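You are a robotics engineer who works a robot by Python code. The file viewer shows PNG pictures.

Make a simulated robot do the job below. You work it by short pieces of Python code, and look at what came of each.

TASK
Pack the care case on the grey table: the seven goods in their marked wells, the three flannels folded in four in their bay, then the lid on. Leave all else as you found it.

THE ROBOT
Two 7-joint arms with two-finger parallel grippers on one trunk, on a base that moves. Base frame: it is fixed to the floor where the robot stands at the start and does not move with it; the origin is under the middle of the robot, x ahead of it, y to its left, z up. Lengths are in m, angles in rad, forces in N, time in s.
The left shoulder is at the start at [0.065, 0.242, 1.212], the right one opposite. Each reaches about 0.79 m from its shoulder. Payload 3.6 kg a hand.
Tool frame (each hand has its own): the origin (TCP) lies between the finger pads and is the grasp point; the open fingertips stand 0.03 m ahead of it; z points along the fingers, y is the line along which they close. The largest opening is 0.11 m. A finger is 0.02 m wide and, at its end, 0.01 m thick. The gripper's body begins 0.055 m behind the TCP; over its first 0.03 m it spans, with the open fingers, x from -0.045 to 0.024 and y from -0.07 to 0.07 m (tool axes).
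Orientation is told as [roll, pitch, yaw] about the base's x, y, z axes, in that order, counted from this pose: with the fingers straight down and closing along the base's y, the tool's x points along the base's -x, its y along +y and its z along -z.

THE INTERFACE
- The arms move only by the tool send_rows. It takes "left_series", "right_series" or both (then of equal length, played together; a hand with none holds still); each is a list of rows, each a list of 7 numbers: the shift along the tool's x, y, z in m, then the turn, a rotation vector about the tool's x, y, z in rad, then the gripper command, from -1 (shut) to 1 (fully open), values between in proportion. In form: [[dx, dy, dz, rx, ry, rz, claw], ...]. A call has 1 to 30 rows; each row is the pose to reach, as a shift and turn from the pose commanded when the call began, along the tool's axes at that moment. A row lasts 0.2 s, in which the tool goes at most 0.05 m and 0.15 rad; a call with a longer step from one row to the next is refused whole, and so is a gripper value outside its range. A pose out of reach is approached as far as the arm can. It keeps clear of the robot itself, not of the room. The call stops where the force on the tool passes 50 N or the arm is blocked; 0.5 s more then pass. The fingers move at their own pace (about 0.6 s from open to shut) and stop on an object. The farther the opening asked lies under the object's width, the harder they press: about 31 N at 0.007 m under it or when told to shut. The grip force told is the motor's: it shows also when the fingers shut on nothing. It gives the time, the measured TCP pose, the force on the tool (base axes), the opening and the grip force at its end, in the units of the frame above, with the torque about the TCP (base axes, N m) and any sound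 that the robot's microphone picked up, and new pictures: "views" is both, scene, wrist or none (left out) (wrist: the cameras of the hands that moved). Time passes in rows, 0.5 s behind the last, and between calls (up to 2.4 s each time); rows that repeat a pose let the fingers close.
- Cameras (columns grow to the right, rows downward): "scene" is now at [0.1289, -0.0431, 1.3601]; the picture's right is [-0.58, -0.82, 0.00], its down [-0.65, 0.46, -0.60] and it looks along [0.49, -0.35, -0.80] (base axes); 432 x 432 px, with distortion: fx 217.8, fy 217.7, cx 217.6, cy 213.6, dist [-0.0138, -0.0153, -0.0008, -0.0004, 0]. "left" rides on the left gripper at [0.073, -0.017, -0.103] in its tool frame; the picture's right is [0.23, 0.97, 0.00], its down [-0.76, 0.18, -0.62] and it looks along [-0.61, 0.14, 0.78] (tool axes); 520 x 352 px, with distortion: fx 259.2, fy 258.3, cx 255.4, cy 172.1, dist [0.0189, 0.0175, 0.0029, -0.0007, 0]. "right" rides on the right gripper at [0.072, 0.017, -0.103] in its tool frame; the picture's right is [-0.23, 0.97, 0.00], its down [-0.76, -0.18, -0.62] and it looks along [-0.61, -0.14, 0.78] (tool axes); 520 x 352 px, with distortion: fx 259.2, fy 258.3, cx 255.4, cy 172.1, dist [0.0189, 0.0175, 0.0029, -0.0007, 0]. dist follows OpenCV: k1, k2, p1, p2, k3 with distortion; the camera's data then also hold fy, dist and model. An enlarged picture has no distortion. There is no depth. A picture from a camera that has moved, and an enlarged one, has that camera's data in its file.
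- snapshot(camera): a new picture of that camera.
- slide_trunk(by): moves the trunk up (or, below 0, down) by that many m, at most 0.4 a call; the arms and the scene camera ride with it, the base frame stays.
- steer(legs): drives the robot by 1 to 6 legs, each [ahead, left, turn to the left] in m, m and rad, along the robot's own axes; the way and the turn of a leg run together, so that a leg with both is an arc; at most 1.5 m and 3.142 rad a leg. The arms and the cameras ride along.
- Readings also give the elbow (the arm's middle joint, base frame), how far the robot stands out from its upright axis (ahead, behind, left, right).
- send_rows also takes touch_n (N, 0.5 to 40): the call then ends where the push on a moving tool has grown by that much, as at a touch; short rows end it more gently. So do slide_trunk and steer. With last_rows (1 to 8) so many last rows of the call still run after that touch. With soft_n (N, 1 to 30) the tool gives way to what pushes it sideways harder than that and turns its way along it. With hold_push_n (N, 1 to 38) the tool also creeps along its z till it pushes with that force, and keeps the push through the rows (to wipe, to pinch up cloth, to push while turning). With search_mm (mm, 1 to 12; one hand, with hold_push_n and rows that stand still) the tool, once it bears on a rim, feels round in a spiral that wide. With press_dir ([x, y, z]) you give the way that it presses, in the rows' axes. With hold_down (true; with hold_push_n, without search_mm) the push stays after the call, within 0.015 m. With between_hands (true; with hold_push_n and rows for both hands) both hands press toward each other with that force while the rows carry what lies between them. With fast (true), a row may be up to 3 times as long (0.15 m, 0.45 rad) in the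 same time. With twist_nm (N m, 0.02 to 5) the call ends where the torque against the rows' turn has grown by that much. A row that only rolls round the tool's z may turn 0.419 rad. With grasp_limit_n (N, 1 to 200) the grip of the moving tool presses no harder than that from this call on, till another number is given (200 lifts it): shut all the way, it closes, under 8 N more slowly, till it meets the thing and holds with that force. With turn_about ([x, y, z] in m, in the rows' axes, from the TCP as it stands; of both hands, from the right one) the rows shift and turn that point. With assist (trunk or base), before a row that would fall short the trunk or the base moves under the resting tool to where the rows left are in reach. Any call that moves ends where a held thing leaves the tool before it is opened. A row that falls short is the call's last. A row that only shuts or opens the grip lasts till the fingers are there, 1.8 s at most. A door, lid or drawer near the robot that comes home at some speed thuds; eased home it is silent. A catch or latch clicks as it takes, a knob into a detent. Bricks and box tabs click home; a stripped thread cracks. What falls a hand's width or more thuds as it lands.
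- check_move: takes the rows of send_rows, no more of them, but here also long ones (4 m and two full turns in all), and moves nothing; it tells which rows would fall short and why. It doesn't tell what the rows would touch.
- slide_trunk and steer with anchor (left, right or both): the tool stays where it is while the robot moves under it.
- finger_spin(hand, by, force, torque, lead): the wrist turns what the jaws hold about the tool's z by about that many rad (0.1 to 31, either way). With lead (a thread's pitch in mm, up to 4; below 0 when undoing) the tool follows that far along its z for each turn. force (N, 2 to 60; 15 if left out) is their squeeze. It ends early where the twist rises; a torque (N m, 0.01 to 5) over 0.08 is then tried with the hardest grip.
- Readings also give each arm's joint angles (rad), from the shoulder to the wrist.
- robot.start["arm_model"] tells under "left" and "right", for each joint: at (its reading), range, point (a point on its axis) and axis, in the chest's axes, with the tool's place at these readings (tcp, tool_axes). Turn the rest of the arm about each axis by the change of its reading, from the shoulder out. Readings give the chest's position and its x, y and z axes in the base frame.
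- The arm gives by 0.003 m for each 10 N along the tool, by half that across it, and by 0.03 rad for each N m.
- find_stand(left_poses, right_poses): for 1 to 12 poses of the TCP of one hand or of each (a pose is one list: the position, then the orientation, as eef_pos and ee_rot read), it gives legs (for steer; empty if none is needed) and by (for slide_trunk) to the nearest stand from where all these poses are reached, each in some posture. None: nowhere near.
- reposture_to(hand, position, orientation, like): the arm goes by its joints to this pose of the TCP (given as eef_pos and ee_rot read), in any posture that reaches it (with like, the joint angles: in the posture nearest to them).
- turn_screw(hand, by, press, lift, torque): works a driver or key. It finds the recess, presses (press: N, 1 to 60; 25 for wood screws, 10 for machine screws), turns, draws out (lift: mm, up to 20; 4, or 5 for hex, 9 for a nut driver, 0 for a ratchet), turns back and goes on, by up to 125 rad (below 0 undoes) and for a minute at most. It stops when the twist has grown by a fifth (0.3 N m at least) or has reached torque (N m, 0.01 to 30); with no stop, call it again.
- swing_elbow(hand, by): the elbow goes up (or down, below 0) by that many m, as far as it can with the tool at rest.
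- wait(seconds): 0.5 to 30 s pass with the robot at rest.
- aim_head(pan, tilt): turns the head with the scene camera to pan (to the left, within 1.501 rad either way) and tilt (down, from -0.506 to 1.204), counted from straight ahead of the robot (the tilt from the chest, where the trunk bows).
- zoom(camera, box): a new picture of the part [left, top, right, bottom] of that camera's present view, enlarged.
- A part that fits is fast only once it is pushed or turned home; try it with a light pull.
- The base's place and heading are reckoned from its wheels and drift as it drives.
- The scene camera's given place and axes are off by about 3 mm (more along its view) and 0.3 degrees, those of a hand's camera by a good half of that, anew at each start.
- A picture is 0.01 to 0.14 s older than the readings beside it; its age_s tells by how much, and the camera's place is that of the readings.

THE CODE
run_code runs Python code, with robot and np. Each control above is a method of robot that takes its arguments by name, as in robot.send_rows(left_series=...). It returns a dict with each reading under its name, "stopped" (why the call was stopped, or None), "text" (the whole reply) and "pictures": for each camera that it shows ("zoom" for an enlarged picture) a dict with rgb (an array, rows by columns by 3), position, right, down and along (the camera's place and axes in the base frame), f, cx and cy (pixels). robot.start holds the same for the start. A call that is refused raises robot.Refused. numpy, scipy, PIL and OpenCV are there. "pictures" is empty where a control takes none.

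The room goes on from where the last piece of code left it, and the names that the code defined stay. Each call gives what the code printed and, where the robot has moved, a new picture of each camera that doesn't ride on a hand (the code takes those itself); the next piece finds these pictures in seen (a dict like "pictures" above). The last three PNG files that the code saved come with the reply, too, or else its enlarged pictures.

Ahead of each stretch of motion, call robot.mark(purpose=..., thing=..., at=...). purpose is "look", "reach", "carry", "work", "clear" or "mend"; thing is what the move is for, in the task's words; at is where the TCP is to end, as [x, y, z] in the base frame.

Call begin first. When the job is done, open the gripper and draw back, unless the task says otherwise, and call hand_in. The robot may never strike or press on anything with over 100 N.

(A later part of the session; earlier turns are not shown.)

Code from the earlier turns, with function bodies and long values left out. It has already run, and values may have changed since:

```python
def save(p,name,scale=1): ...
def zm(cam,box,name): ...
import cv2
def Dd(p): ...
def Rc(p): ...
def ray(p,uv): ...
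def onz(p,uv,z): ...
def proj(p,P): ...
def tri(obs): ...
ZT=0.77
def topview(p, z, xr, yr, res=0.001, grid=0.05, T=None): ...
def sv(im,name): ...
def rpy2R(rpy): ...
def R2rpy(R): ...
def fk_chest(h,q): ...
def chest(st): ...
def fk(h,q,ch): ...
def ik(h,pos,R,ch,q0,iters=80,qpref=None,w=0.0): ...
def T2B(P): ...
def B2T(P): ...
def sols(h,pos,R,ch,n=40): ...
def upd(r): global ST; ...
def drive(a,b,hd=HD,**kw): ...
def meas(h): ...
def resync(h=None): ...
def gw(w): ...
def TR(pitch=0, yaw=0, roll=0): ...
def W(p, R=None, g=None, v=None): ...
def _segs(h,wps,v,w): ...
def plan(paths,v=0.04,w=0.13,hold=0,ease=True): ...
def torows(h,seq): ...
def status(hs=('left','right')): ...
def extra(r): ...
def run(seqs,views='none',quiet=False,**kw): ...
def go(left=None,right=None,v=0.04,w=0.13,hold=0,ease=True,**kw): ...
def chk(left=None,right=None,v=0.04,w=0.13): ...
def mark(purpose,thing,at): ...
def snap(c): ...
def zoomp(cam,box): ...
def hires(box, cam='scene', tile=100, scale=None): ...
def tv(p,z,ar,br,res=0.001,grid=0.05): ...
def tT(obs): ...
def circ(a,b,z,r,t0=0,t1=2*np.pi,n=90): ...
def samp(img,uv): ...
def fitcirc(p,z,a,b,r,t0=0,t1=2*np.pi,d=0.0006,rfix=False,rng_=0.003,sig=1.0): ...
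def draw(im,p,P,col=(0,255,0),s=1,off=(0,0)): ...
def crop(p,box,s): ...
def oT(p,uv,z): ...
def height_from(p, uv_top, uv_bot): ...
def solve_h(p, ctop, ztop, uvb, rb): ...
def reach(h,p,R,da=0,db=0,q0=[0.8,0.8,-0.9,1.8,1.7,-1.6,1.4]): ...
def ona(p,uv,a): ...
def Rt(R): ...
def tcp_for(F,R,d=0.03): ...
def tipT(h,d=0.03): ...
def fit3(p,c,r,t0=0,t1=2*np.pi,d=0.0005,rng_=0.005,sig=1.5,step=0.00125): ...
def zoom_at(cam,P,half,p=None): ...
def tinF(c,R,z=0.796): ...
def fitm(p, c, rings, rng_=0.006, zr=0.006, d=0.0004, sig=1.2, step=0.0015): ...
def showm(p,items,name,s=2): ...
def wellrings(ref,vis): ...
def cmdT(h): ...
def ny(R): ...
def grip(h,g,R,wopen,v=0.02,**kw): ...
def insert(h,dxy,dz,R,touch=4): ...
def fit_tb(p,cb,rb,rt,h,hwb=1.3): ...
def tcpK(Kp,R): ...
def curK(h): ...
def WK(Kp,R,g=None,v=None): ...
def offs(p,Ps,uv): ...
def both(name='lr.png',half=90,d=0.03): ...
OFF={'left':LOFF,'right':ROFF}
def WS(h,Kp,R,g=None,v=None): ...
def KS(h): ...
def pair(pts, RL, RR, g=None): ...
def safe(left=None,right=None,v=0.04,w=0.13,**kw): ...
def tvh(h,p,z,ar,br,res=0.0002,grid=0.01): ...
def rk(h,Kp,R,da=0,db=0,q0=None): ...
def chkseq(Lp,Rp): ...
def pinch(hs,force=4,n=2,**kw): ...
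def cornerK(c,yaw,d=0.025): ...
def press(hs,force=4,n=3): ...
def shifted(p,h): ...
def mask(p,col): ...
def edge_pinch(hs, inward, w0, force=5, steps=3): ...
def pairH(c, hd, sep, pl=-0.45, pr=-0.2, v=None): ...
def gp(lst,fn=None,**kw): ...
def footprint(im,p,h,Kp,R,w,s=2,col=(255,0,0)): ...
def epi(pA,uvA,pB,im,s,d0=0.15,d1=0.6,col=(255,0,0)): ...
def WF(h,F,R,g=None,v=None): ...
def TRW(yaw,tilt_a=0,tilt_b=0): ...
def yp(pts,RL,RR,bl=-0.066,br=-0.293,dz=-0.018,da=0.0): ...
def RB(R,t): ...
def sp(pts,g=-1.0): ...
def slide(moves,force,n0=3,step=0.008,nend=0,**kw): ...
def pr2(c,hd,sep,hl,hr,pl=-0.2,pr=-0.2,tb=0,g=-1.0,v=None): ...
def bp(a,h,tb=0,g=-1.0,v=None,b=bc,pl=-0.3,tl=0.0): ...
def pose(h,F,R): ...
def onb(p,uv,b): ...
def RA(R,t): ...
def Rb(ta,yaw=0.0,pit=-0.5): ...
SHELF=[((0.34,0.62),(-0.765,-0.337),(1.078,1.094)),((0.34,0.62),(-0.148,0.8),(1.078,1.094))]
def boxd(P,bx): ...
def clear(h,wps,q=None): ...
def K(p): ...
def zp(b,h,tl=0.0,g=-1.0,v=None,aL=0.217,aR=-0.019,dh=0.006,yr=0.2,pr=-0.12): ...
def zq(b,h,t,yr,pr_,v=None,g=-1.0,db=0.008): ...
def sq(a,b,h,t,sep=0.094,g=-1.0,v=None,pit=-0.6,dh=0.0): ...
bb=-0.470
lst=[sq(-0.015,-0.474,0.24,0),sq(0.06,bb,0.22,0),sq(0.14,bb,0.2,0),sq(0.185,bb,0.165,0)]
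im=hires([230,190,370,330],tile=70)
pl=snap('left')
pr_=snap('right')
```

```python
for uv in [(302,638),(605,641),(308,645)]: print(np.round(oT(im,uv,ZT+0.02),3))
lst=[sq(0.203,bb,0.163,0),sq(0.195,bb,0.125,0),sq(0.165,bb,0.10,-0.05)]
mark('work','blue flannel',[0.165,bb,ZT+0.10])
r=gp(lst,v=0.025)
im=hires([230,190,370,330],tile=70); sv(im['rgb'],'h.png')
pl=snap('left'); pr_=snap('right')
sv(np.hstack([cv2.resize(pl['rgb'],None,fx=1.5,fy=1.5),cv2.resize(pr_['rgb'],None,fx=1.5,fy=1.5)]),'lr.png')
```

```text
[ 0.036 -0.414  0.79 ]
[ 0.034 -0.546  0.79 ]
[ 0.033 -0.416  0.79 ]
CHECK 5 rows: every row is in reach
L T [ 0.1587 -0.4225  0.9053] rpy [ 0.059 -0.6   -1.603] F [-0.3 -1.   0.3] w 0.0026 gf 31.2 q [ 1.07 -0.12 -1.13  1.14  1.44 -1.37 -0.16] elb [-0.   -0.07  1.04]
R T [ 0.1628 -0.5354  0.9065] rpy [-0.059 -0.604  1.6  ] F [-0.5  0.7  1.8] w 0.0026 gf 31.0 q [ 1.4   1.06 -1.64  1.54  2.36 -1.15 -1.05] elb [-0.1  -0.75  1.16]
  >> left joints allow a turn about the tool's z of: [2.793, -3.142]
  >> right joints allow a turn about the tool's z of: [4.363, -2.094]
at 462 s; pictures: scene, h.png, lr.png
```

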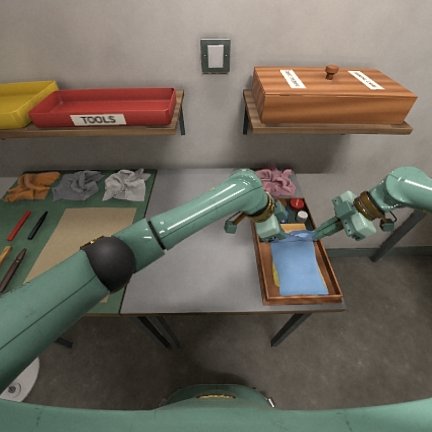

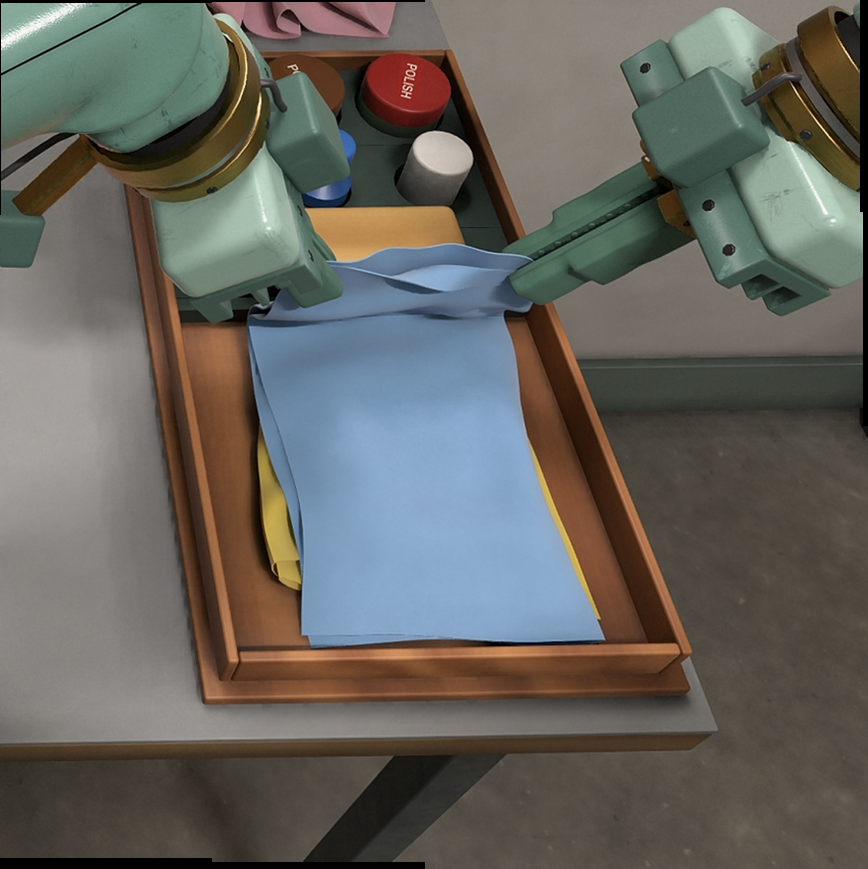

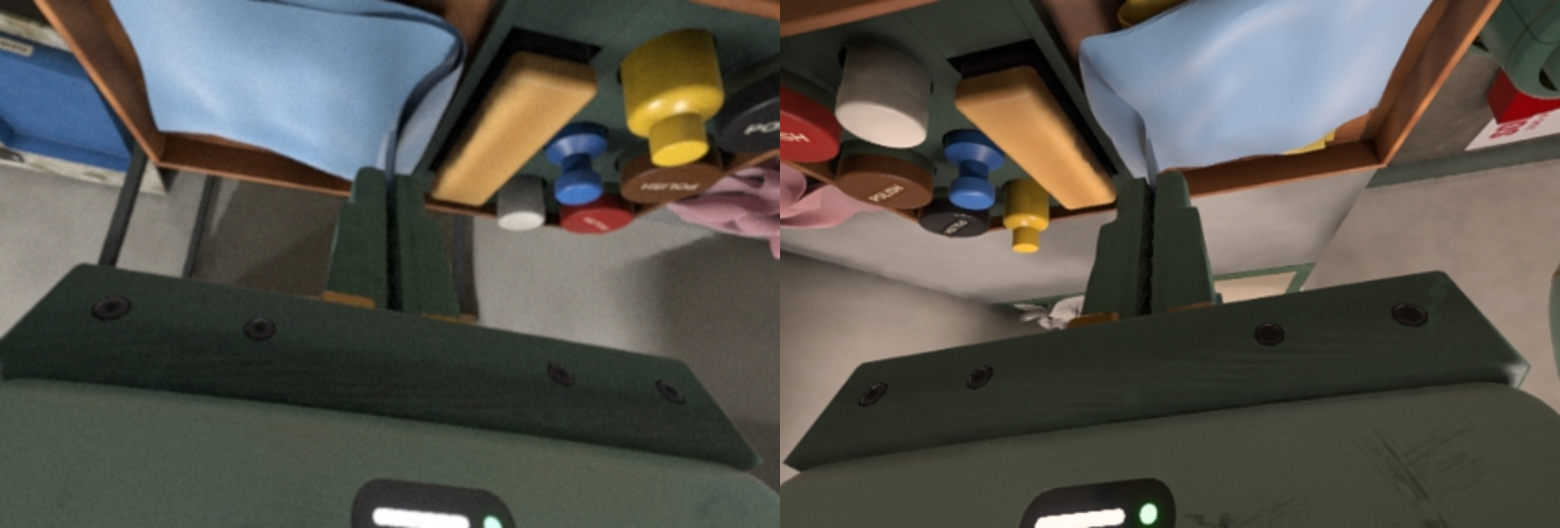

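```python
lst=[sq(0.125,-0.473,0.085,-0.2),sq(0.09,-0.476,0.062,-0.42),sq(0.058,-0.478,0.041,-0.6)]
mark('work','blue flannel',[0.058,-0.478,ZT+0.041])
r=gp(lst,v=0.025)
im=hires([230,190,370,330],tile=70); sv(im['rgb'],'h.png')
pl=snap('left'); pr_=snap('right')
sv(np.hstack([cv2.resize(pl['rgb'],None,fx=1.5,fy=1.5),cv2.resize(pr_['rgb'],None,fx=1.5,fy=1.5)]),'lr.png')
```

```text
CHECK 7 rows: every row is in reach
L T [ 0.0385 -0.4303  0.842 ] rpy [ 0.693 -0.488 -1.94 ] F [ 0.3 -0.3 -0.2] w 0.0026 gf 30.6 q [ 0.73  0.   -1.44  1.65  0.42 -1.24  0.21] elb [-0.08 -0.03  0.96]
R T [ 0.0423 -0.5438  0.8435] rpy [-0.693 -0.485  1.937] F [0.2 1.  2.5] w 0.0026 gf 30.7 q [ 0.99  1.42 -1.7   2.05  1.51 -0.12 -1.36] elb [-0.22 -0.79  1.16]
  >> left joints allow a turn about the tool's z of: [4.538, -1.047]
  >> right joints allow a turn about the tool's z of: [4.363, -5.934]
at 463 s; pictures: scene, h.png, lr.png
```

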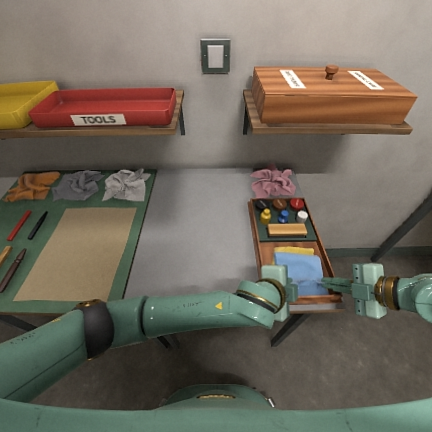

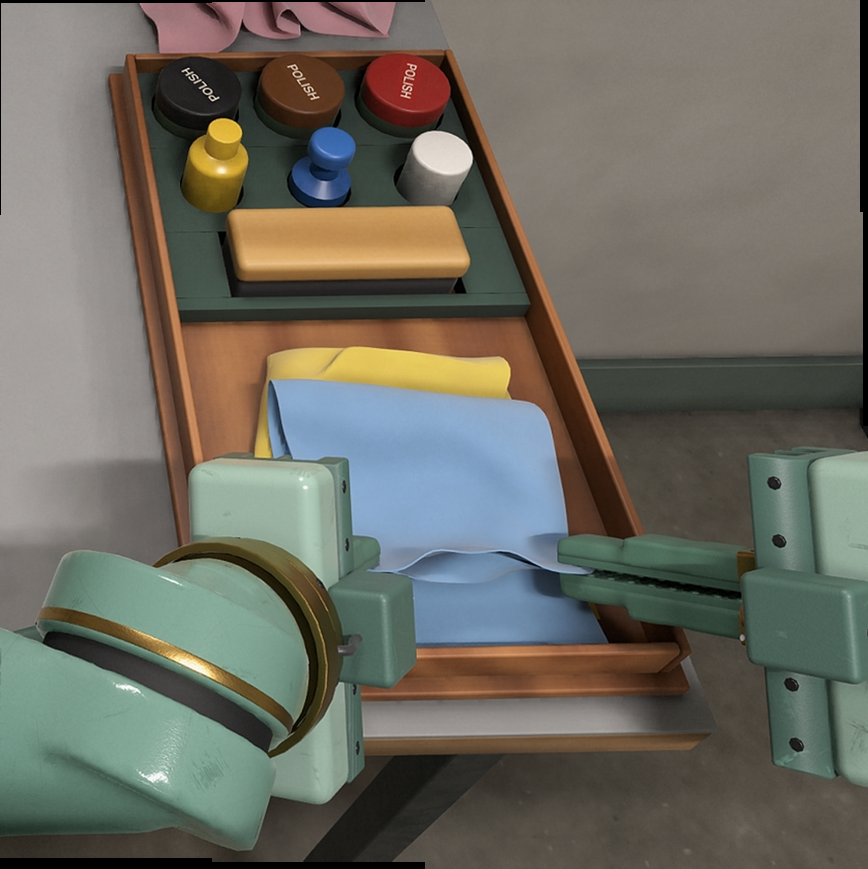

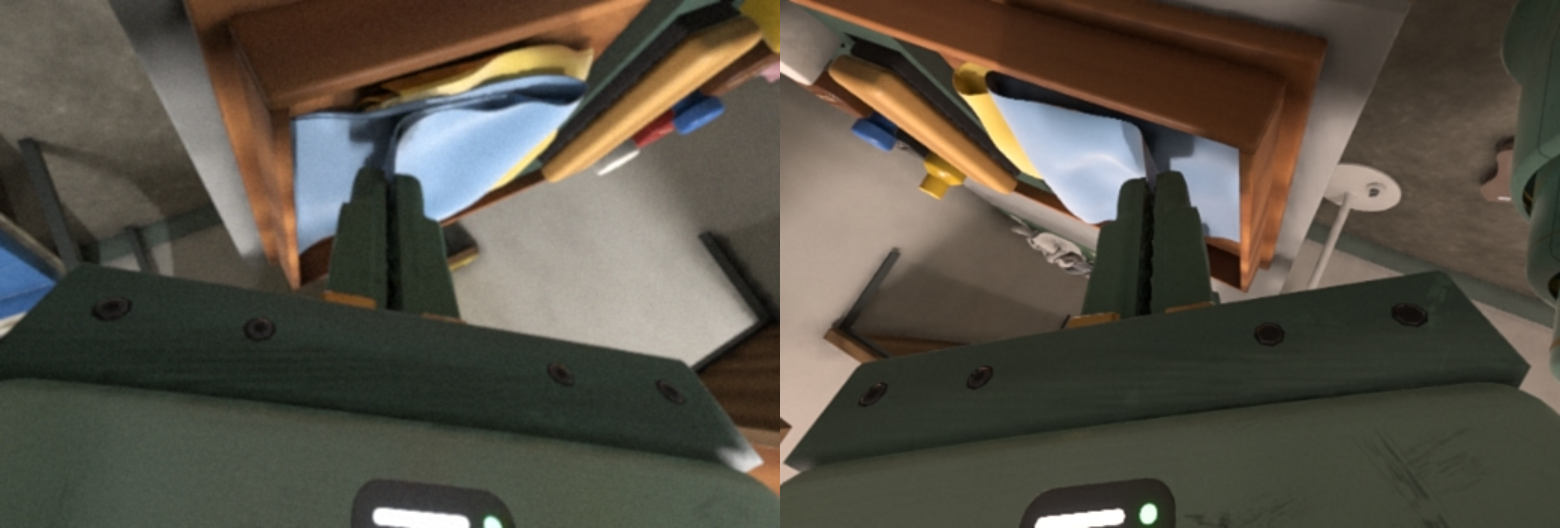

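```python
g=gw(0.024)
a=sq(0.058,-0.478,0.039,-0.6,g=g)
mark('clear','blue flannel',[0.058,-0.478,ZT+0.039])
r=go(left=[a[0]],right=[a[1]],hold=1,quiet=True)
RL=RB(TR(-0.6,-np.pi/2),-0.6); RR=RB(TR(-0.6,np.pi/2),-0.6)
mark('clear','blue flannel',[0.04,-0.32,ZT+0.13])
r=safe(left=[WF('left',[0.042,-0.405,ZT+0.066],RL,g,0.02),WF('left',[0.04,-0.30,ZT+0.13],RB(TR(-0.6,-np.pi/2),-0.45),g)],
       right=[WF('right',[0.042,-0.551,ZT+0.066],RR,g,0.02),WF('right',[0.06,-0.60,ZT+0.13],RB(TR(-0.55,np.pi/2),-0.3),g)])
im=hires([230,215,350,320],tile=54); sv(im['rgb'],'h.png')
```

```text
>> left joints allow a turn about the tool's z of: [4.538, -1.047]
  >> right joints allow a turn about the tool's z of: [4.363, -5.934]
CHECK 7 rows: every row is in reach
L T [ 0.0246 -0.3     0.9331] rpy [ 0.529 -0.532 -1.859] F [ 0.1 -0.5  0. ] w 0.0243 gf 0.1 q [ 0.76  0.36 -1.22  2.23  0.92 -1.61  0.28] elb [-0.07  0.08  0.98]
R T [ 0.0506 -0.6177  0.9367] rpy [-0.347 -0.525  1.748] F [-0.3  0.8  2.4] w 0.0243 gf 0.0 q [ 1.13  1.6  -1.43  2.    2.2  -0.89 -1.32] elb [-0.25 -0.8   1.21]
  >> left joints allow a turn about the tool's z of: [5.061, -2.269]
  >> right joints allow a turn about the tool's z of: [4.189, -1.571]
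at 466 s; pictures: scene, h.png
```

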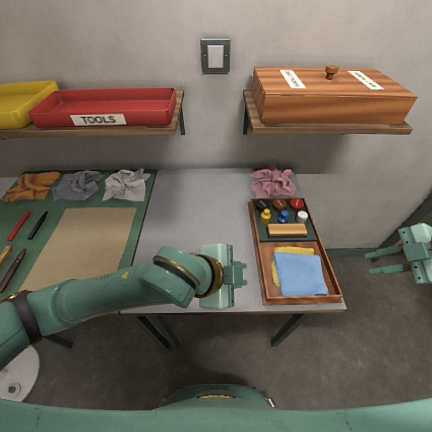

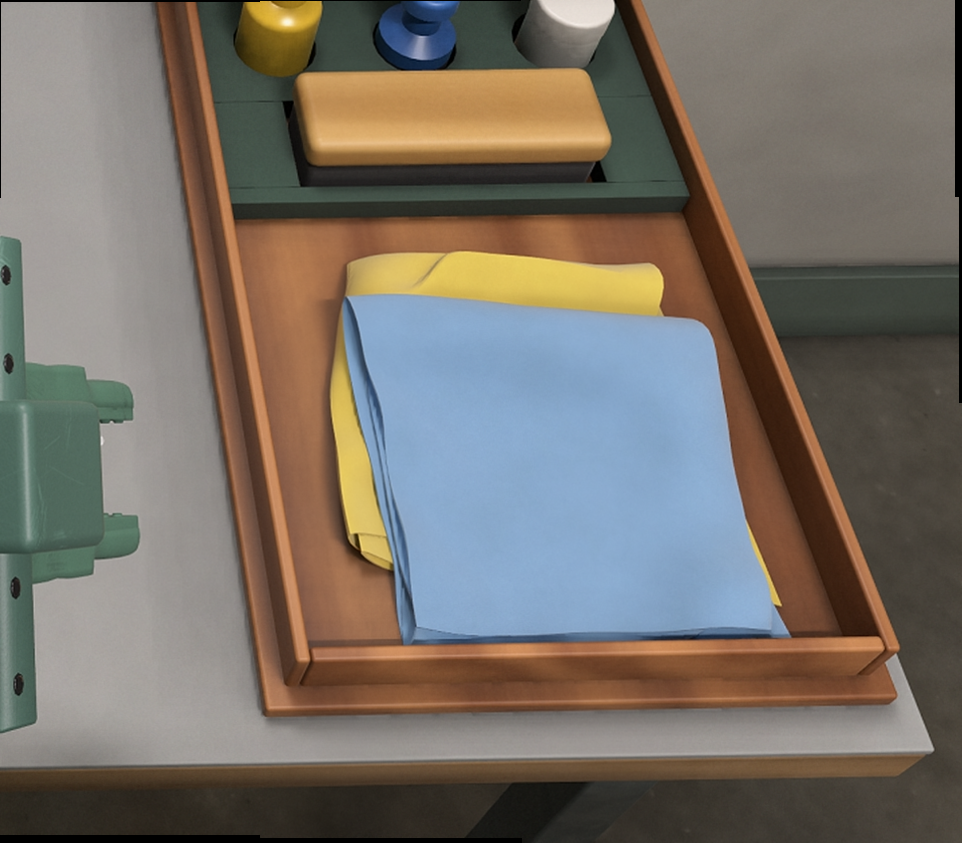

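```python
pk0=hires([243,158,303,206],tile=36); sv(pk0['rgb'],'h.png')
print(pk0['rgb'].shape)
```

```text
(576, 720, 3)
at 466 s; pictures: h.png
```

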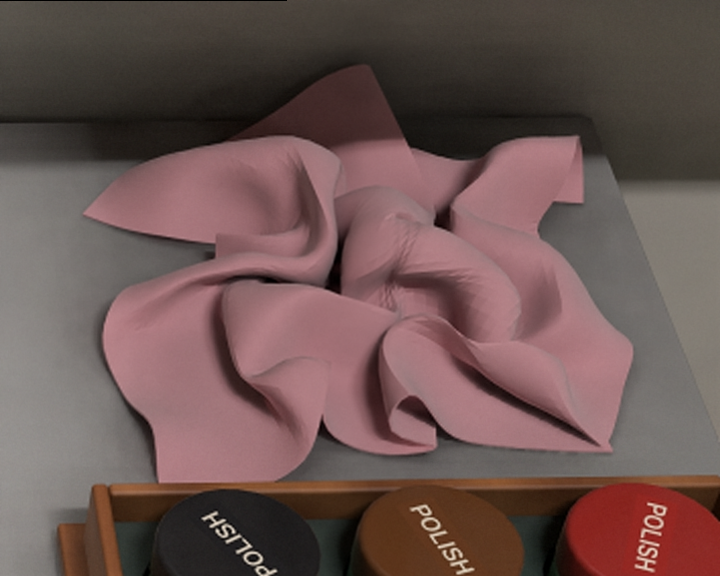

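```python
g=gw(0.03)
Lw=[WF('left',[0.06,-0.15,ZT+0.17],TR(-0.75,-1.6),g),WF('left',[0.09,0.0,ZT+0.2],TR(-1.0,-1.57),g)]
Rw=[WS('right',[0.08,-0.50,ZT+0.135],TR(-0.6,1.5),g),WS('right',[0.10,-0.37,ZT+0.125],TR(-0.7,1.35),g)]
mark('reach','pink flannel',[0.10,-0.37,ZT+0.125])
r=safe(left=Lw,right=Rw)
mark('reach','pink flannel',[0.23,-0.37,ZT+0.125])
r=upd(robot.steer(legs=[[0.13,0,0]])); resync(); status(); extra(r)
print(r['text'][:600])
```

```text
CHECK 10 rows: every row is in reach
L T [0.0858 0.009  0.9963] rpy [ 0.006 -1.004 -1.573] F [-0.1 -0.8 -0.3] w 0.0288 gf 0.0 q [ 0.62  1.24 -0.65  1.88  2.58 -1.33 -0.94] elb [-0.18  0.28  1.12]
R T [ 0.0964 -0.3827  0.9368] rpy [ 0.005 -0.698  1.345] F [-0.8  0.1  1.2] w 0.0304 gf 0.1 q [ 1.28  1.   -1.5   2.06  1.74 -0.89 -0.18] elb [-0.09 -0.74  1.13]
  >> left joints allow a turn about the tool's z of: [3.142, -4.189]
  >> right joints allow a turn about the tool's z of: [3.142, -2.793]
L T [0.2149 0.0092 0.9967] rpy [ 0.003 -1.002 -1.57 ] F [-0.3 -0.5  0.1] w 0.0288 gf 0.1 q [ 0.62  1.24 -0.65  1.88  2.58 -1.33 -0.94] elb [-0.05  0.28  1.12]
R T [ 0.227  -0.3827  0.9372] rpy [ 0.003 -0.698  1.35 ] F [-0.8  0.2  1.3] w 0.0304 gf 0.1 q [ 1.28  1.   -1.5   2.06  1.74 -0.89 -0.18] elb [ 0.04 -0.74  1.13]
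t: 470.5
left_eef_pos: [0.4897, 0.1722, 0.9967]
left_ee_rot: [0.003, -1.002, -1.292]
left_contact_force: [-0.1, -0.6, 0.1]
left_ft_torque: [0.05, 0.0, 0.03]
left_width: 0.0288
left_grip_force: 0.1
left_joint angles: [0.621, 1.241, -0.651, 1.88, 2.58, -1.33, -0.937]
left_elbow: [0.1579, 0.3629, 1.1179]
right_eef_pos: [0.6089, -0.2013, 0.9372]
right_ee_rot: [0.003, -0.698, 1.628]
right_contact_force: [-0.8, 0.0, 1.3]
right_ft_torque: [-0.11, -0.09, -0.08]
right_width: 0.0304
right_grip_force: 0.1
right_joint angles: [1.278, 1.002, -1.504, 2.063, 1.737, -0.892, -0.178]
right_elbow: [0.527, -0.593
at 470 s; pictures: scene
```

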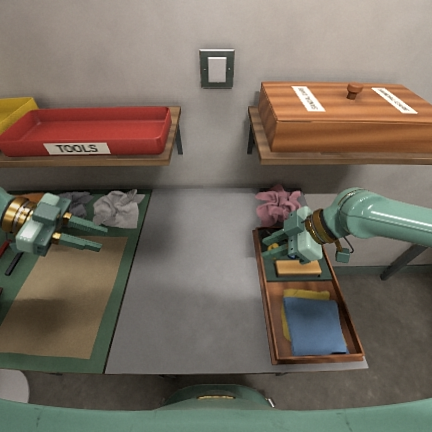

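```python
pk1=hires([245,178,315,238],tile=40); sv(pk1['rgb'],'h.png')
lid1=hires([245,70,432,175],tile=70); sv(lid1['rgb'],'lid.png')
pR=snap('right'); pL=snap('left')
sv(np.hstack([cv2.resize(pL['rgb'],None,fx=1.5,fy=1.5),cv2.resize(pR['rgb'],None,fx=1.5,fy=1.5)]),'lr.png')
sc1=snap('scene')
print(pk1['rgb'].shape,lid1['rgb'].shape)
```

```text
(649, 755, 3) (677, 1158, 3)
at 470 s; pictures: h.png, lid.png, lr.png
```

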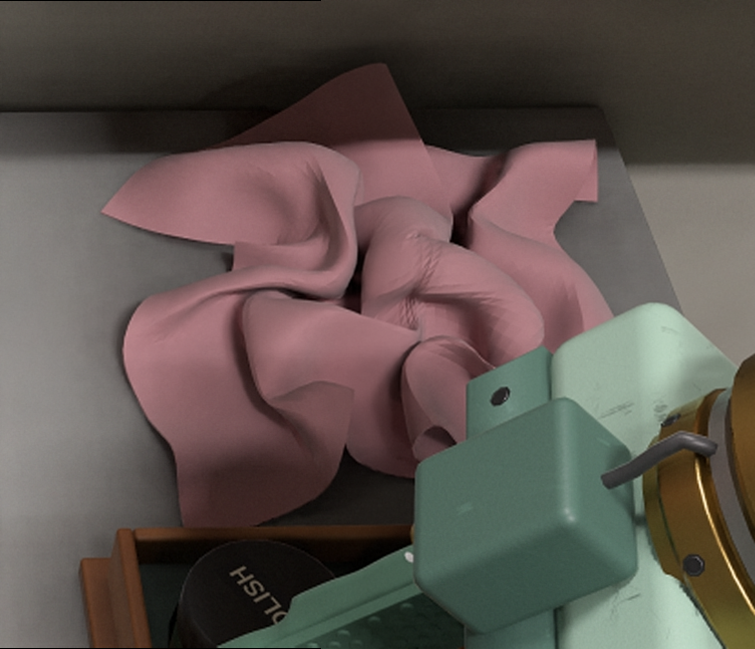

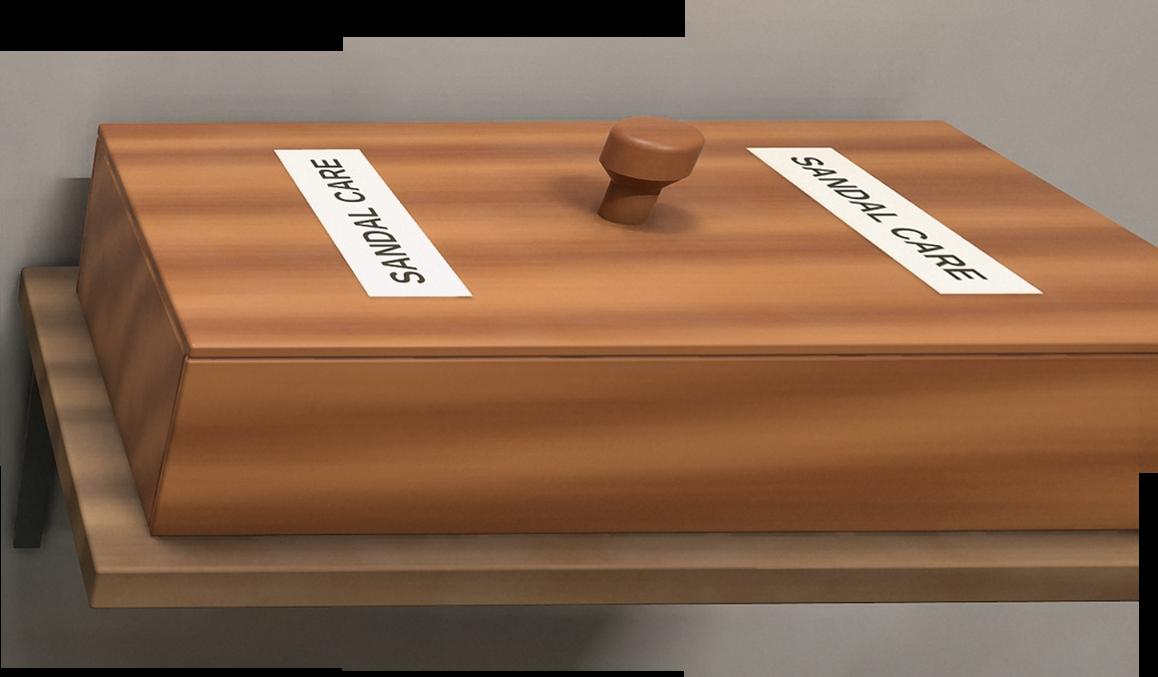

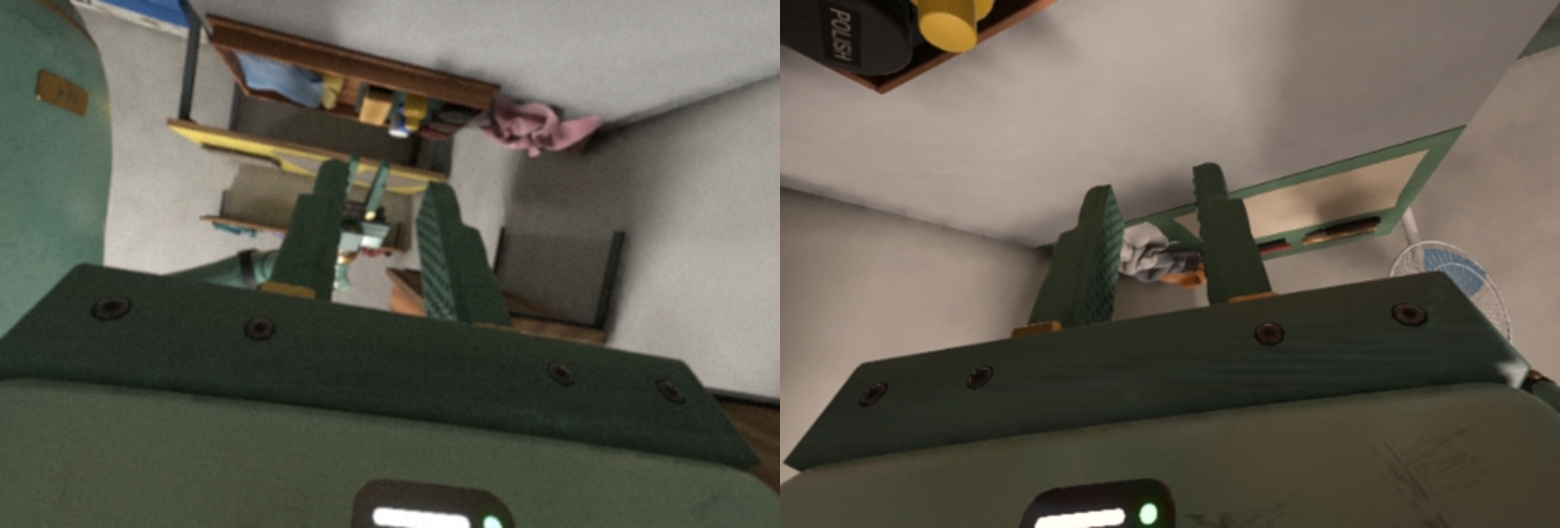

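```python
zl=zoomp('left',[305,50,405,125]); sv(cv2.resize(zl['rgb'],None,fx=1.6,fy=1.6,interpolation=cv2.INTER_CUBIC),'zl.png'); print(zl['rgb'].shape)
for u0,u1 in [((84,214),(102,212)),((104,340),(123,352)),((155,440),(175,462)),((330,361),(353,388)),((250,383),(268,403)),((365,65),(384,63)),((582,200),(597,201)),((216,235),(234,243)),((322,420),(346,446))]:
    X,e=tT([(pk0,u0),(pk1,u1)]); print(u0,X.round(3),np.round(e,4), oT(pk1,u1,ZT+0.003).round(3))
print(oT(pk1,(185,527),ZT+0.003),oT(pk1,(255,525),ZT+0.003),oT(pk1,(240,470),ZT+0.005), oT(pk1,(118,530),ZT+0.034),oT(pk1,(80,560),ZT+0.008))
```

```text
(353, 520, 3)
(84, 214) [ 0.539 -0.391  0.785] [0.0003 0.0003] [ 0.552 -0.394  0.773]
(104, 340) [ 0.471 -0.39   0.787] [0.0001 0.0001] [ 0.484 -0.393  0.773]
(155, 440) [ 0.426 -0.401  0.784] [0.0001 0.0001] [ 0.435 -0.404  0.773]
(330, 361) [ 0.435 -0.455  0.81 ] [0.0002 0.0002] [ 0.467 -0.469  0.773]
(250, 383) [ 0.445 -0.433  0.791] [0.0003 0.0003] [ 0.461 -0.439  0.773]
(365, 65) [ 0.58  -0.491  0.819] [0.0008 0.0008] [ 0.633 -0.512  0.773]
(582, 200) [ 0.537 -0.564  0.792] [0.0002 0.0002] [ 0.556 -0.574  0.773]
(216, 235) [ 0.508 -0.43   0.801] [0.0001 0.0001] [ 0.536 -0.44   0.773]
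(322, 420) [ 0.422 -0.453  0.796] [0.0004 0.0004] [ 0.442 -0.462  0.773]
[ 0.4083 -0.4039  0.773 ] [ 0.4089 -0.4264  0.773 ] [ 0.4301 -0.4246  0.775 ] [ 0.3832 -0.3752  0.804 ] [ 0.3916 -0.3678  0.778 ]
at 470 s; pictures: zl.png
```

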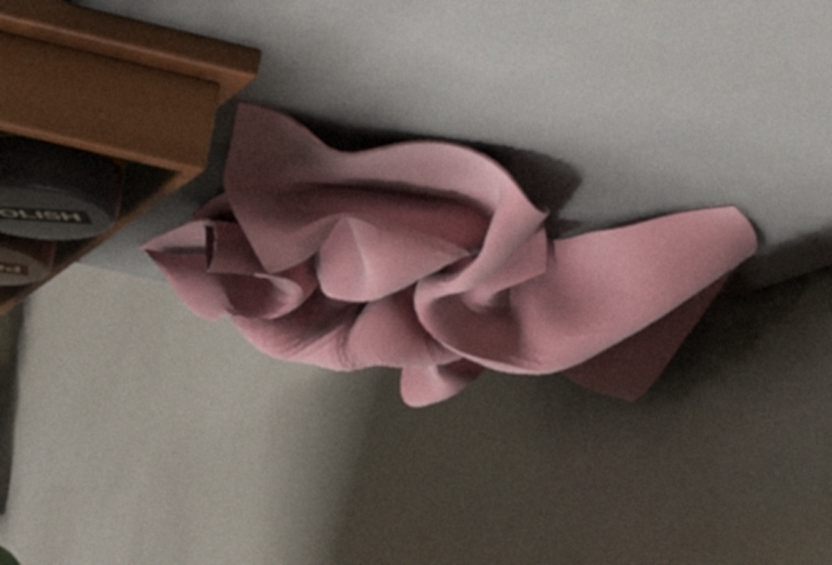

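```python
g=gw(0.03)
Rw=[WS('right',[0.31,-0.365,ZT+0.092],TR(-0.75,1.35),g),WS('right',[0.385,-0.385,ZT+0.062],TR(-0.68,1.35),g),WS('right',[0.43,-0.41,ZT+0.04],TR(-0.58,1.35),g,0.025),WS('right',[0.433,-0.414,ZT+0.012],TR(-0.5,1.35),g,0.02)]
clear('right',Rw); r=chk(right=Rw)
print(SHELF)
out=[WS('right',[0.44,-0.40,ZT+0.03],TR(-0.55,1.35),-1),WS('right',[0.44,-0.30,ZT+0.035],TR(-0.6,1.35),-1),WS('right',[0.42,-0.18,ZT+0.04],TR(-0.6,1.35),-1),WS('right',[0.33,-0.14,ZT+0.06],TR(-0.6,1.35),-1),WS('right',[0.22,-0.16,ZT+0.14],TR(-0.4,1.2),-1)]
clear('right',Rw+out); r=chk(right=Rw+out)
```

```text
right err 0.0001 elb [ 0.07 -0.7   1.1 ] wr [ 0.277 -0.505  1.043] axis-shelf 0.072 [ 1.2   0.82 -1.42  1.68  1.94 -0.9  -0.51]
right err 0.0001 elb [ 0.11 -0.65  1.09] wr [ 0.354 -0.513  1.022] axis-shelf 0.050 [ 1.22  0.62 -1.37  1.22  2.1  -1.07 -0.72]
right err 0.0001 elb [ 0.14 -0.59  1.09] wr [ 0.403 -0.521  1.013] axis-shelf 0.045 [ 1.26  0.43 -1.36  0.81  2.16 -1.23 -0.86]
right err 0.0000 elb [ 0.14 -0.57  1.09] wr [ 0.41  -0.509  0.993] axis-shelf 0.057 [ 1.26  0.34 -1.38  0.65  2.12 -1.24 -0.9 ]
CHECK 9 rows: every row is in reach
[((0.34, 0.62), (-0.765, -0.337), (1.078, 1.094)), ((0.34, 0.62), (-0.148, 0.8), (1.078, 1.094))]
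right err 0.0001 elb [ 0.07 -0.7   1.1 ] wr [ 0.277 -0.505  1.043] axis-shelf 0.072 [ 1.2   0.82 -1.42  1.68  1.94 -0.9  -0.51]
right err 0.0001 elb [ 0.11 -0.65  1.09] wr [ 0.354 -0.513  1.022] axis-shelf 0.050 [ 1.22  0.62 -1.37  1.22  2.1  -1.07 -0.72]
right err 0.0001 elb [ 0.14 -0.59  1.09] wr [ 0.403 -0.521  1.013] axis-shelf 0.045 [ 1.26  0.43 -1.36  0.81  2.16 -1.23 -0.86]
right err 0.0000 elb [ 0.14 -0.57  1.09] wr [ 0.41  -0.509  0.993] axis-shelf 0.057 [ 1.26  0.34 -1.38  0.65  2.12 -1.24 -0.9 ]
right err 0.0000 elb [ 0.14 -0.56  1.09] wr [ 0.415 -0.505  1.006] axis-shelf 0.046 [ 1.27  0.33 -1.36  0.66  2.16 -1.25 -0.9 ]
right err 0.0000 elb [ 0.15 -0.51  1.09] wr [ 0.413 -0.414  1.005] axis-shelf 0.047 [ 1.28  0.16 -1.38  0.61  2.11 -1.15 -0.82]
right err 0.0000 elb [ 0.15 -0.43  1.1 ] wr [ 0.393 -0.294  1.01 ] axis-shelf 0.046 [ 1.3  -0.11 -1.45  0.48  2.03 -1.06 -0.7 ]
right err 0.0000 elb [ 0.16 -0.5   1.1 ] wr [ 0.303 -0.254  1.03 ] axis-shelf 0.082 [ 1.33  0.11 -1.61  1.2   1.67 -0.92 -0.07]
right err 0.0001 elb [ 0.18 -0.52  1.18] wr [ 0.19  -0.232  1.13 ] axis-shelf 0.150 [ 1.62  0.17 -1.75  1.79  1.61 -1.22  0.82]
CHECK 21 rows: every row is in reach
at 470 s; pictures: scene
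```

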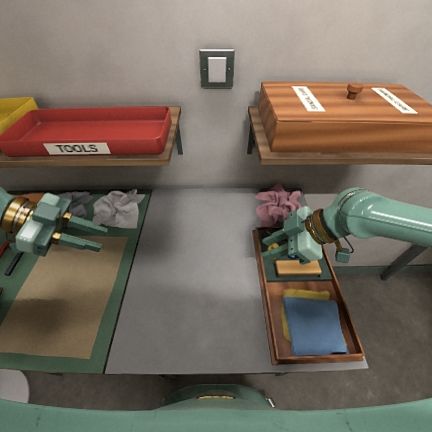

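```python
Rw=[WS('right',[0.30,-0.345,ZT+0.075],TR(-0.72,1.35),g),WS('right',[0.385,-0.345,ZT+0.04],TR(-0.68,1.35),g),WS('right',[0.431,-0.37,ZT+0.026],TR(-0.64,1.35),g,0.025),WS('right',[0.432,-0.411,ZT+0.023],TR(-0.62,1.35),g,0.02),WS('right',[0.432,-0.414,ZT+0.01],TR(-0.6,1.35),g,0.02)]
out=[WS('right',[0.436,-0.395,ZT+0.018],TR(-0.62,1.35),-1),WS('right',[0.436,-0.30,ZT+0.02],TR(-0.68,1.35),-1),WS('right',[0.41,-0.18,ZT+0.025],TR(-0.7,1.35),-1),WS('right',[0.32,-0.14,ZT+0.05],TR(-0.6,1.35),-1),WS('right',[0.22,-0.16,ZT+0.14],TR(-0.4,1.2),-1)]
clear('right',Rw+out); r=chk(right=Rw+out)
for w in Rw: print(B2T(w['p']+w['R']@np.array([0.072,0.017,-0.103]))-OFF['right']-[0,0,ZT])
```

```text
right err 0.0000 elb [ 0.08 -0.69  1.1 ] wr [ 0.268 -0.48   1.03 ] axis-shelf 0.087 [ 1.2   0.78 -1.47  1.69  1.83 -0.86 -0.41]
right err 0.0001 elb [ 0.12 -0.62  1.08] wr [ 0.354 -0.473  1.   ] axis-shelf 0.069 [ 1.19  0.52 -1.38  1.17  2.03 -1.01 -0.7 ]
right err 0.0000 elb [ 0.14 -0.57  1.08] wr [ 0.402 -0.491  0.991] axis-shelf 0.063 [ 1.22  0.34 -1.31  0.75  2.14 -1.17 -0.91]
right err 0.0000 elb [ 0.13 -0.58  1.08] wr [ 0.404 -0.529  0.991] axis-shelf 0.063 [ 1.22  0.39 -1.29  0.7   2.18 -1.23 -0.97]
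right err 0.0000 elb [ 0.14 -0.57  1.08] wr [ 0.405 -0.528  0.98 ] axis-shelf 0.070 [ 1.21  0.36 -1.29  0.64  2.17 -1.23 -1.  ]
right err 0.0000 elb [ 0.14 -0.56  1.08] wr [ 0.408 -0.513  0.986] axis-shelf 0.065 [ 1.22  0.33 -1.29  0.64  2.17 -1.22 -0.98]
right err 0.0000 elb [ 0.15 -0.52  1.07] wr [ 0.405 -0.428  0.98 ] axis-shelf 0.070 [ 1.22  0.17 -1.31  0.6   2.13 -1.11 -0.94]
right err 0.0000 elb [ 0.15 -0.46  1.07] wr [ 0.379 -0.312  0.983] axis-shelf 0.075 [ 1.23 -0.02 -1.4   0.62  2.01 -0.95 -0.76]
right err 0.0000 elb [ 0.15 -0.5   1.09] wr [ 0.293 -0.254  1.02 ] axis-shelf 0.094 [ 1.29  0.12 -1.59  1.23  1.61 -0.93 -0.04]
right err 0.0001 elb [ 0.17 -0.52  1.18] wr [ 0.19  -0.232  1.13 ] axis-shelf 0.150 [ 1.6   0.18 -1.73  1.79  1.6  -1.25  0.82]
CHECK 23 rows: every row is in reach
[ 0.254  -0.4723  0.1341]
[ 0.3395 -0.4699  0.1044]
[ 0.3861 -0.4923  0.0957]
[ 0.3874 -0.5319  0.0952]
[ 0.3878 -0.5335  0.0848]
at 470 s; pictures: scene
```

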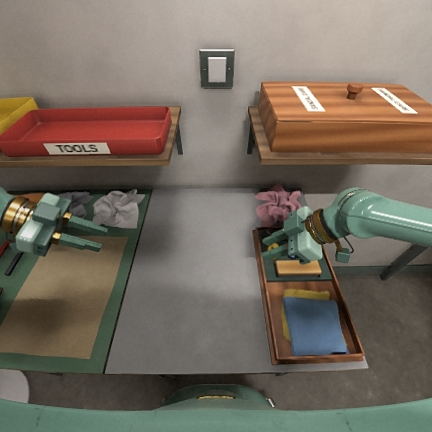

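```python
mark('reach','pink flannel',[0.432,-0.414,ZT+0.01])
r=safe(right=Rw,v=0.035)
im=hires([245,178,315,238],tile=40); sv(im['rgb'],'h.png')
zl=zoomp('left',[305,50,405,125]); zr=zoom_at('right',tipT('right'),70)
sv(np.hstack([cv2.resize(zl['rgb'],None,fx=1.5,fy=1.5,interpolation=cv2.INTER_CUBIC)[:528],cv2.resize(zr['rgb'],None,fx=1.5,fy=1.5,interpolation=cv2.INTER_CUBIC)[:528]]),'lr.png')
```

```text
CHECK 11 rows: every row is in reach
R T [ 0.4278 -0.4223  0.823 ] rpy [-0.002 -0.602  1.351] F [-1.   0.8  1.5] w 0.0304 gf 0.1 q [ 1.2   0.37 -1.29  0.66  2.16 -1.23 -0.99] elb [ 0.13 -0.58  1.08]
  >> right joints allow a turn about the tool's z of: [4.189, -1.92]
at 473 s; pictures: scene, h.png, lr.png
```

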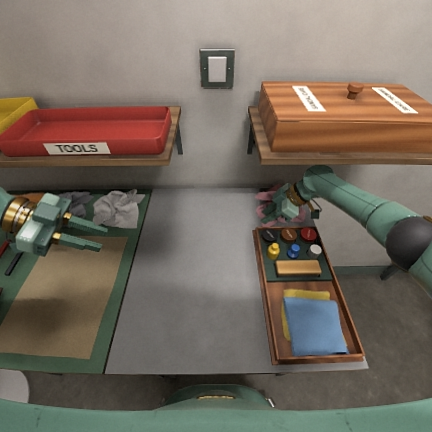

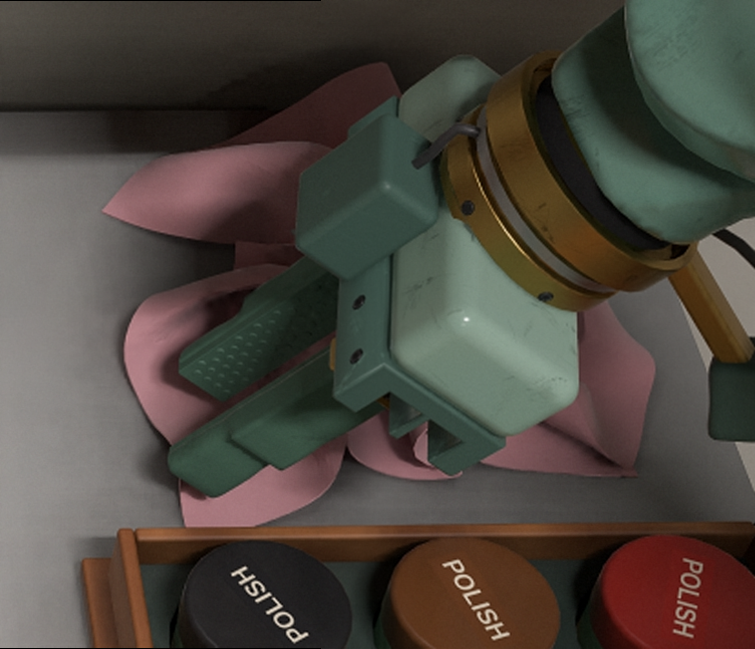

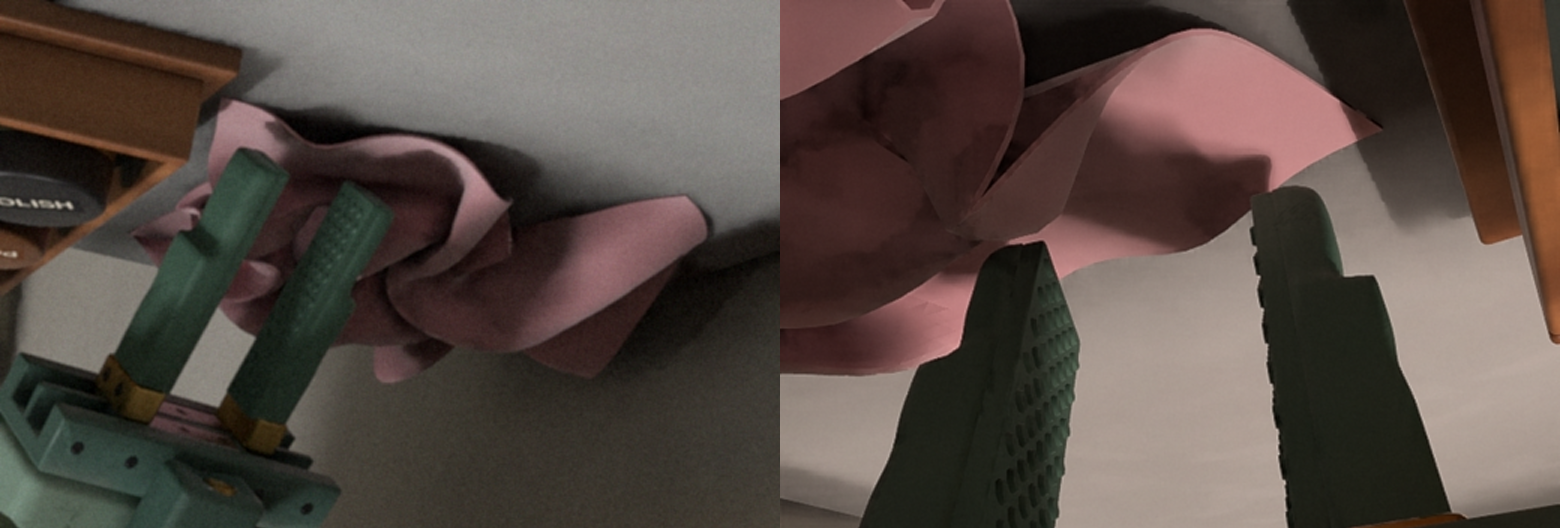

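```python
mark('reach','pink flannel',[0.433,-0.421,ZT+0.002])
r=go(right=[WS('right',[0.433,-0.421,ZT+0.004],TR(-0.58,1.35),g,0.02)],quiet=True)
r=pinch(['right'],force=8,n=4)
zl=zoomp('left',[305,50,405,125]); zr=zoom_at('right',tipT('right'),70)
sv(np.hstack([cv2.resize(zl['rgb'],None,fx=1.5,fy=1.5,interpolation=cv2.INTER_CUBIC)[:528],cv2.resize(zr['rgb'],None,fx=1.5,fy=1.5,interpolation=cv2.INTER_CUBIC)[:528]]),'lr.png')
```

```text
>> right joints allow a turn about the tool's z of: [4.189, -1.92]
R T [ 0.4295 -0.4289  0.8144] rpy [-0.001 -0.583  1.35 ] F [-1.2  0.2  8.5] w 0.0003 gf 0.8 q [ 1.2   0.33 -1.27  0.57  2.15 -1.25 -1.03] elb [ 0.14 -0.56  1.07]
  >> right joints allow a turn about the tool's z of: [4.189, -1.92]
right K [ 0.4333 -0.42    0.0009]
at 480 s; pictures: scene, lr.png
```

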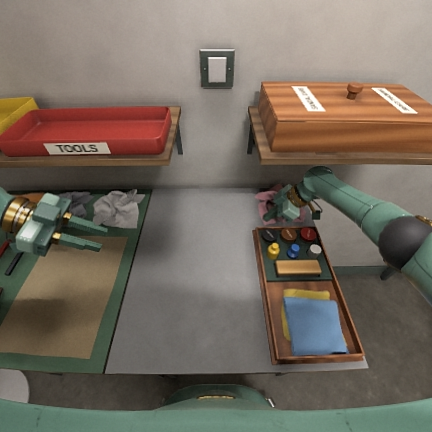

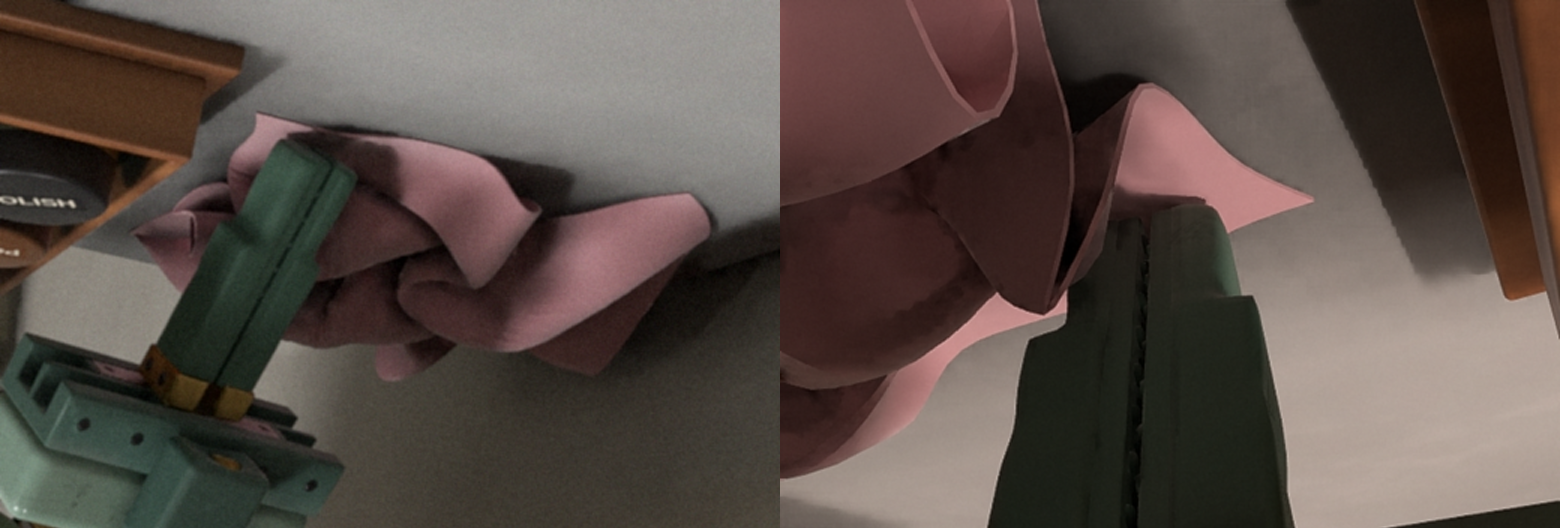

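```python
g=gw(0.055)
Rw=[WS('right',[0.434,-0.405,ZT+0.02],TR(-0.6,1.33),-1,0.02),WS('right',[0.447,-0.395,ZT+0.028],TR(-0.62,1.27),g,0.02),WS('right',[0.449,-0.43,ZT+0.024],TR(-0.6,1.27),g,0.02),WS('right',[0.449,-0.438,ZT+0.009],TR(-0.56,1.27),g,0.02)]
clear('right',Rw)
mark('mend','pink flannel',[0.449,-0.438,ZT+0.009])
r=safe(right=Rw,v=0.03)
zl=zoomp('left',[305,50,405,125]); zr=zoom_at('right',tipT('right'),80)
sv(np.hstack([cv2.resize(zl['rgb'],None,fx=1.5,fy=1.5,interpolation=cv2.INTER_CUBIC)[:528],cv2.resize(zr['rgb'],None,fx=1.5,fy=1.5,interpolation=cv2.INTER_CUBIC)[:528]]),'lr.png')
im=hires([245,178,315,238],tile=40); sv(im['rgb'],'h.png')
```

```text
right err 0.0000 elb [ 0.13 -0.58  1.08] wr [ 0.404 -0.519  0.99 ] axis-shelf 0.064 [ 1.22  0.37 -1.29  0.7   2.13 -1.22 -0.93]
right err 0.0000 elb [ 0.14 -0.57  1.08] wr [ 0.41  -0.51   0.996] axis-shelf 0.057 [ 1.23  0.34 -1.28  0.67  2.13 -1.18 -0.89]
right err 0.0000 elb [ 0.14 -0.57  1.08] wr [ 0.413 -0.542  0.994] axis-shelf 0.057 [ 1.23  0.35 -1.26  0.58  2.16 -1.24 -0.96]
right err 0.0001 elb [ 0.14 -0.55  1.08] wr [ 0.415 -0.543  0.984] axis-shelf 0.063 [ 1.24  0.29 -1.26  0.46  2.15 -1.26 -1.02]
CHECK 6 rows: every row is in reach
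R T [ 0.444  -0.4462  0.8196] rpy [ 0.004 -0.557  1.27 ] F [-1.5  0.6  1.7] w 0.055 gf 0.1 q [ 1.23  0.3  -1.24  0.47  2.13 -1.26 -1.01] elb [ 0.14 -0.56  1.08]
  >> right joints allow a turn about the tool's z of: [4.189, -1.92]
at 481 s; pictures: scene, lr.png, h.png
```

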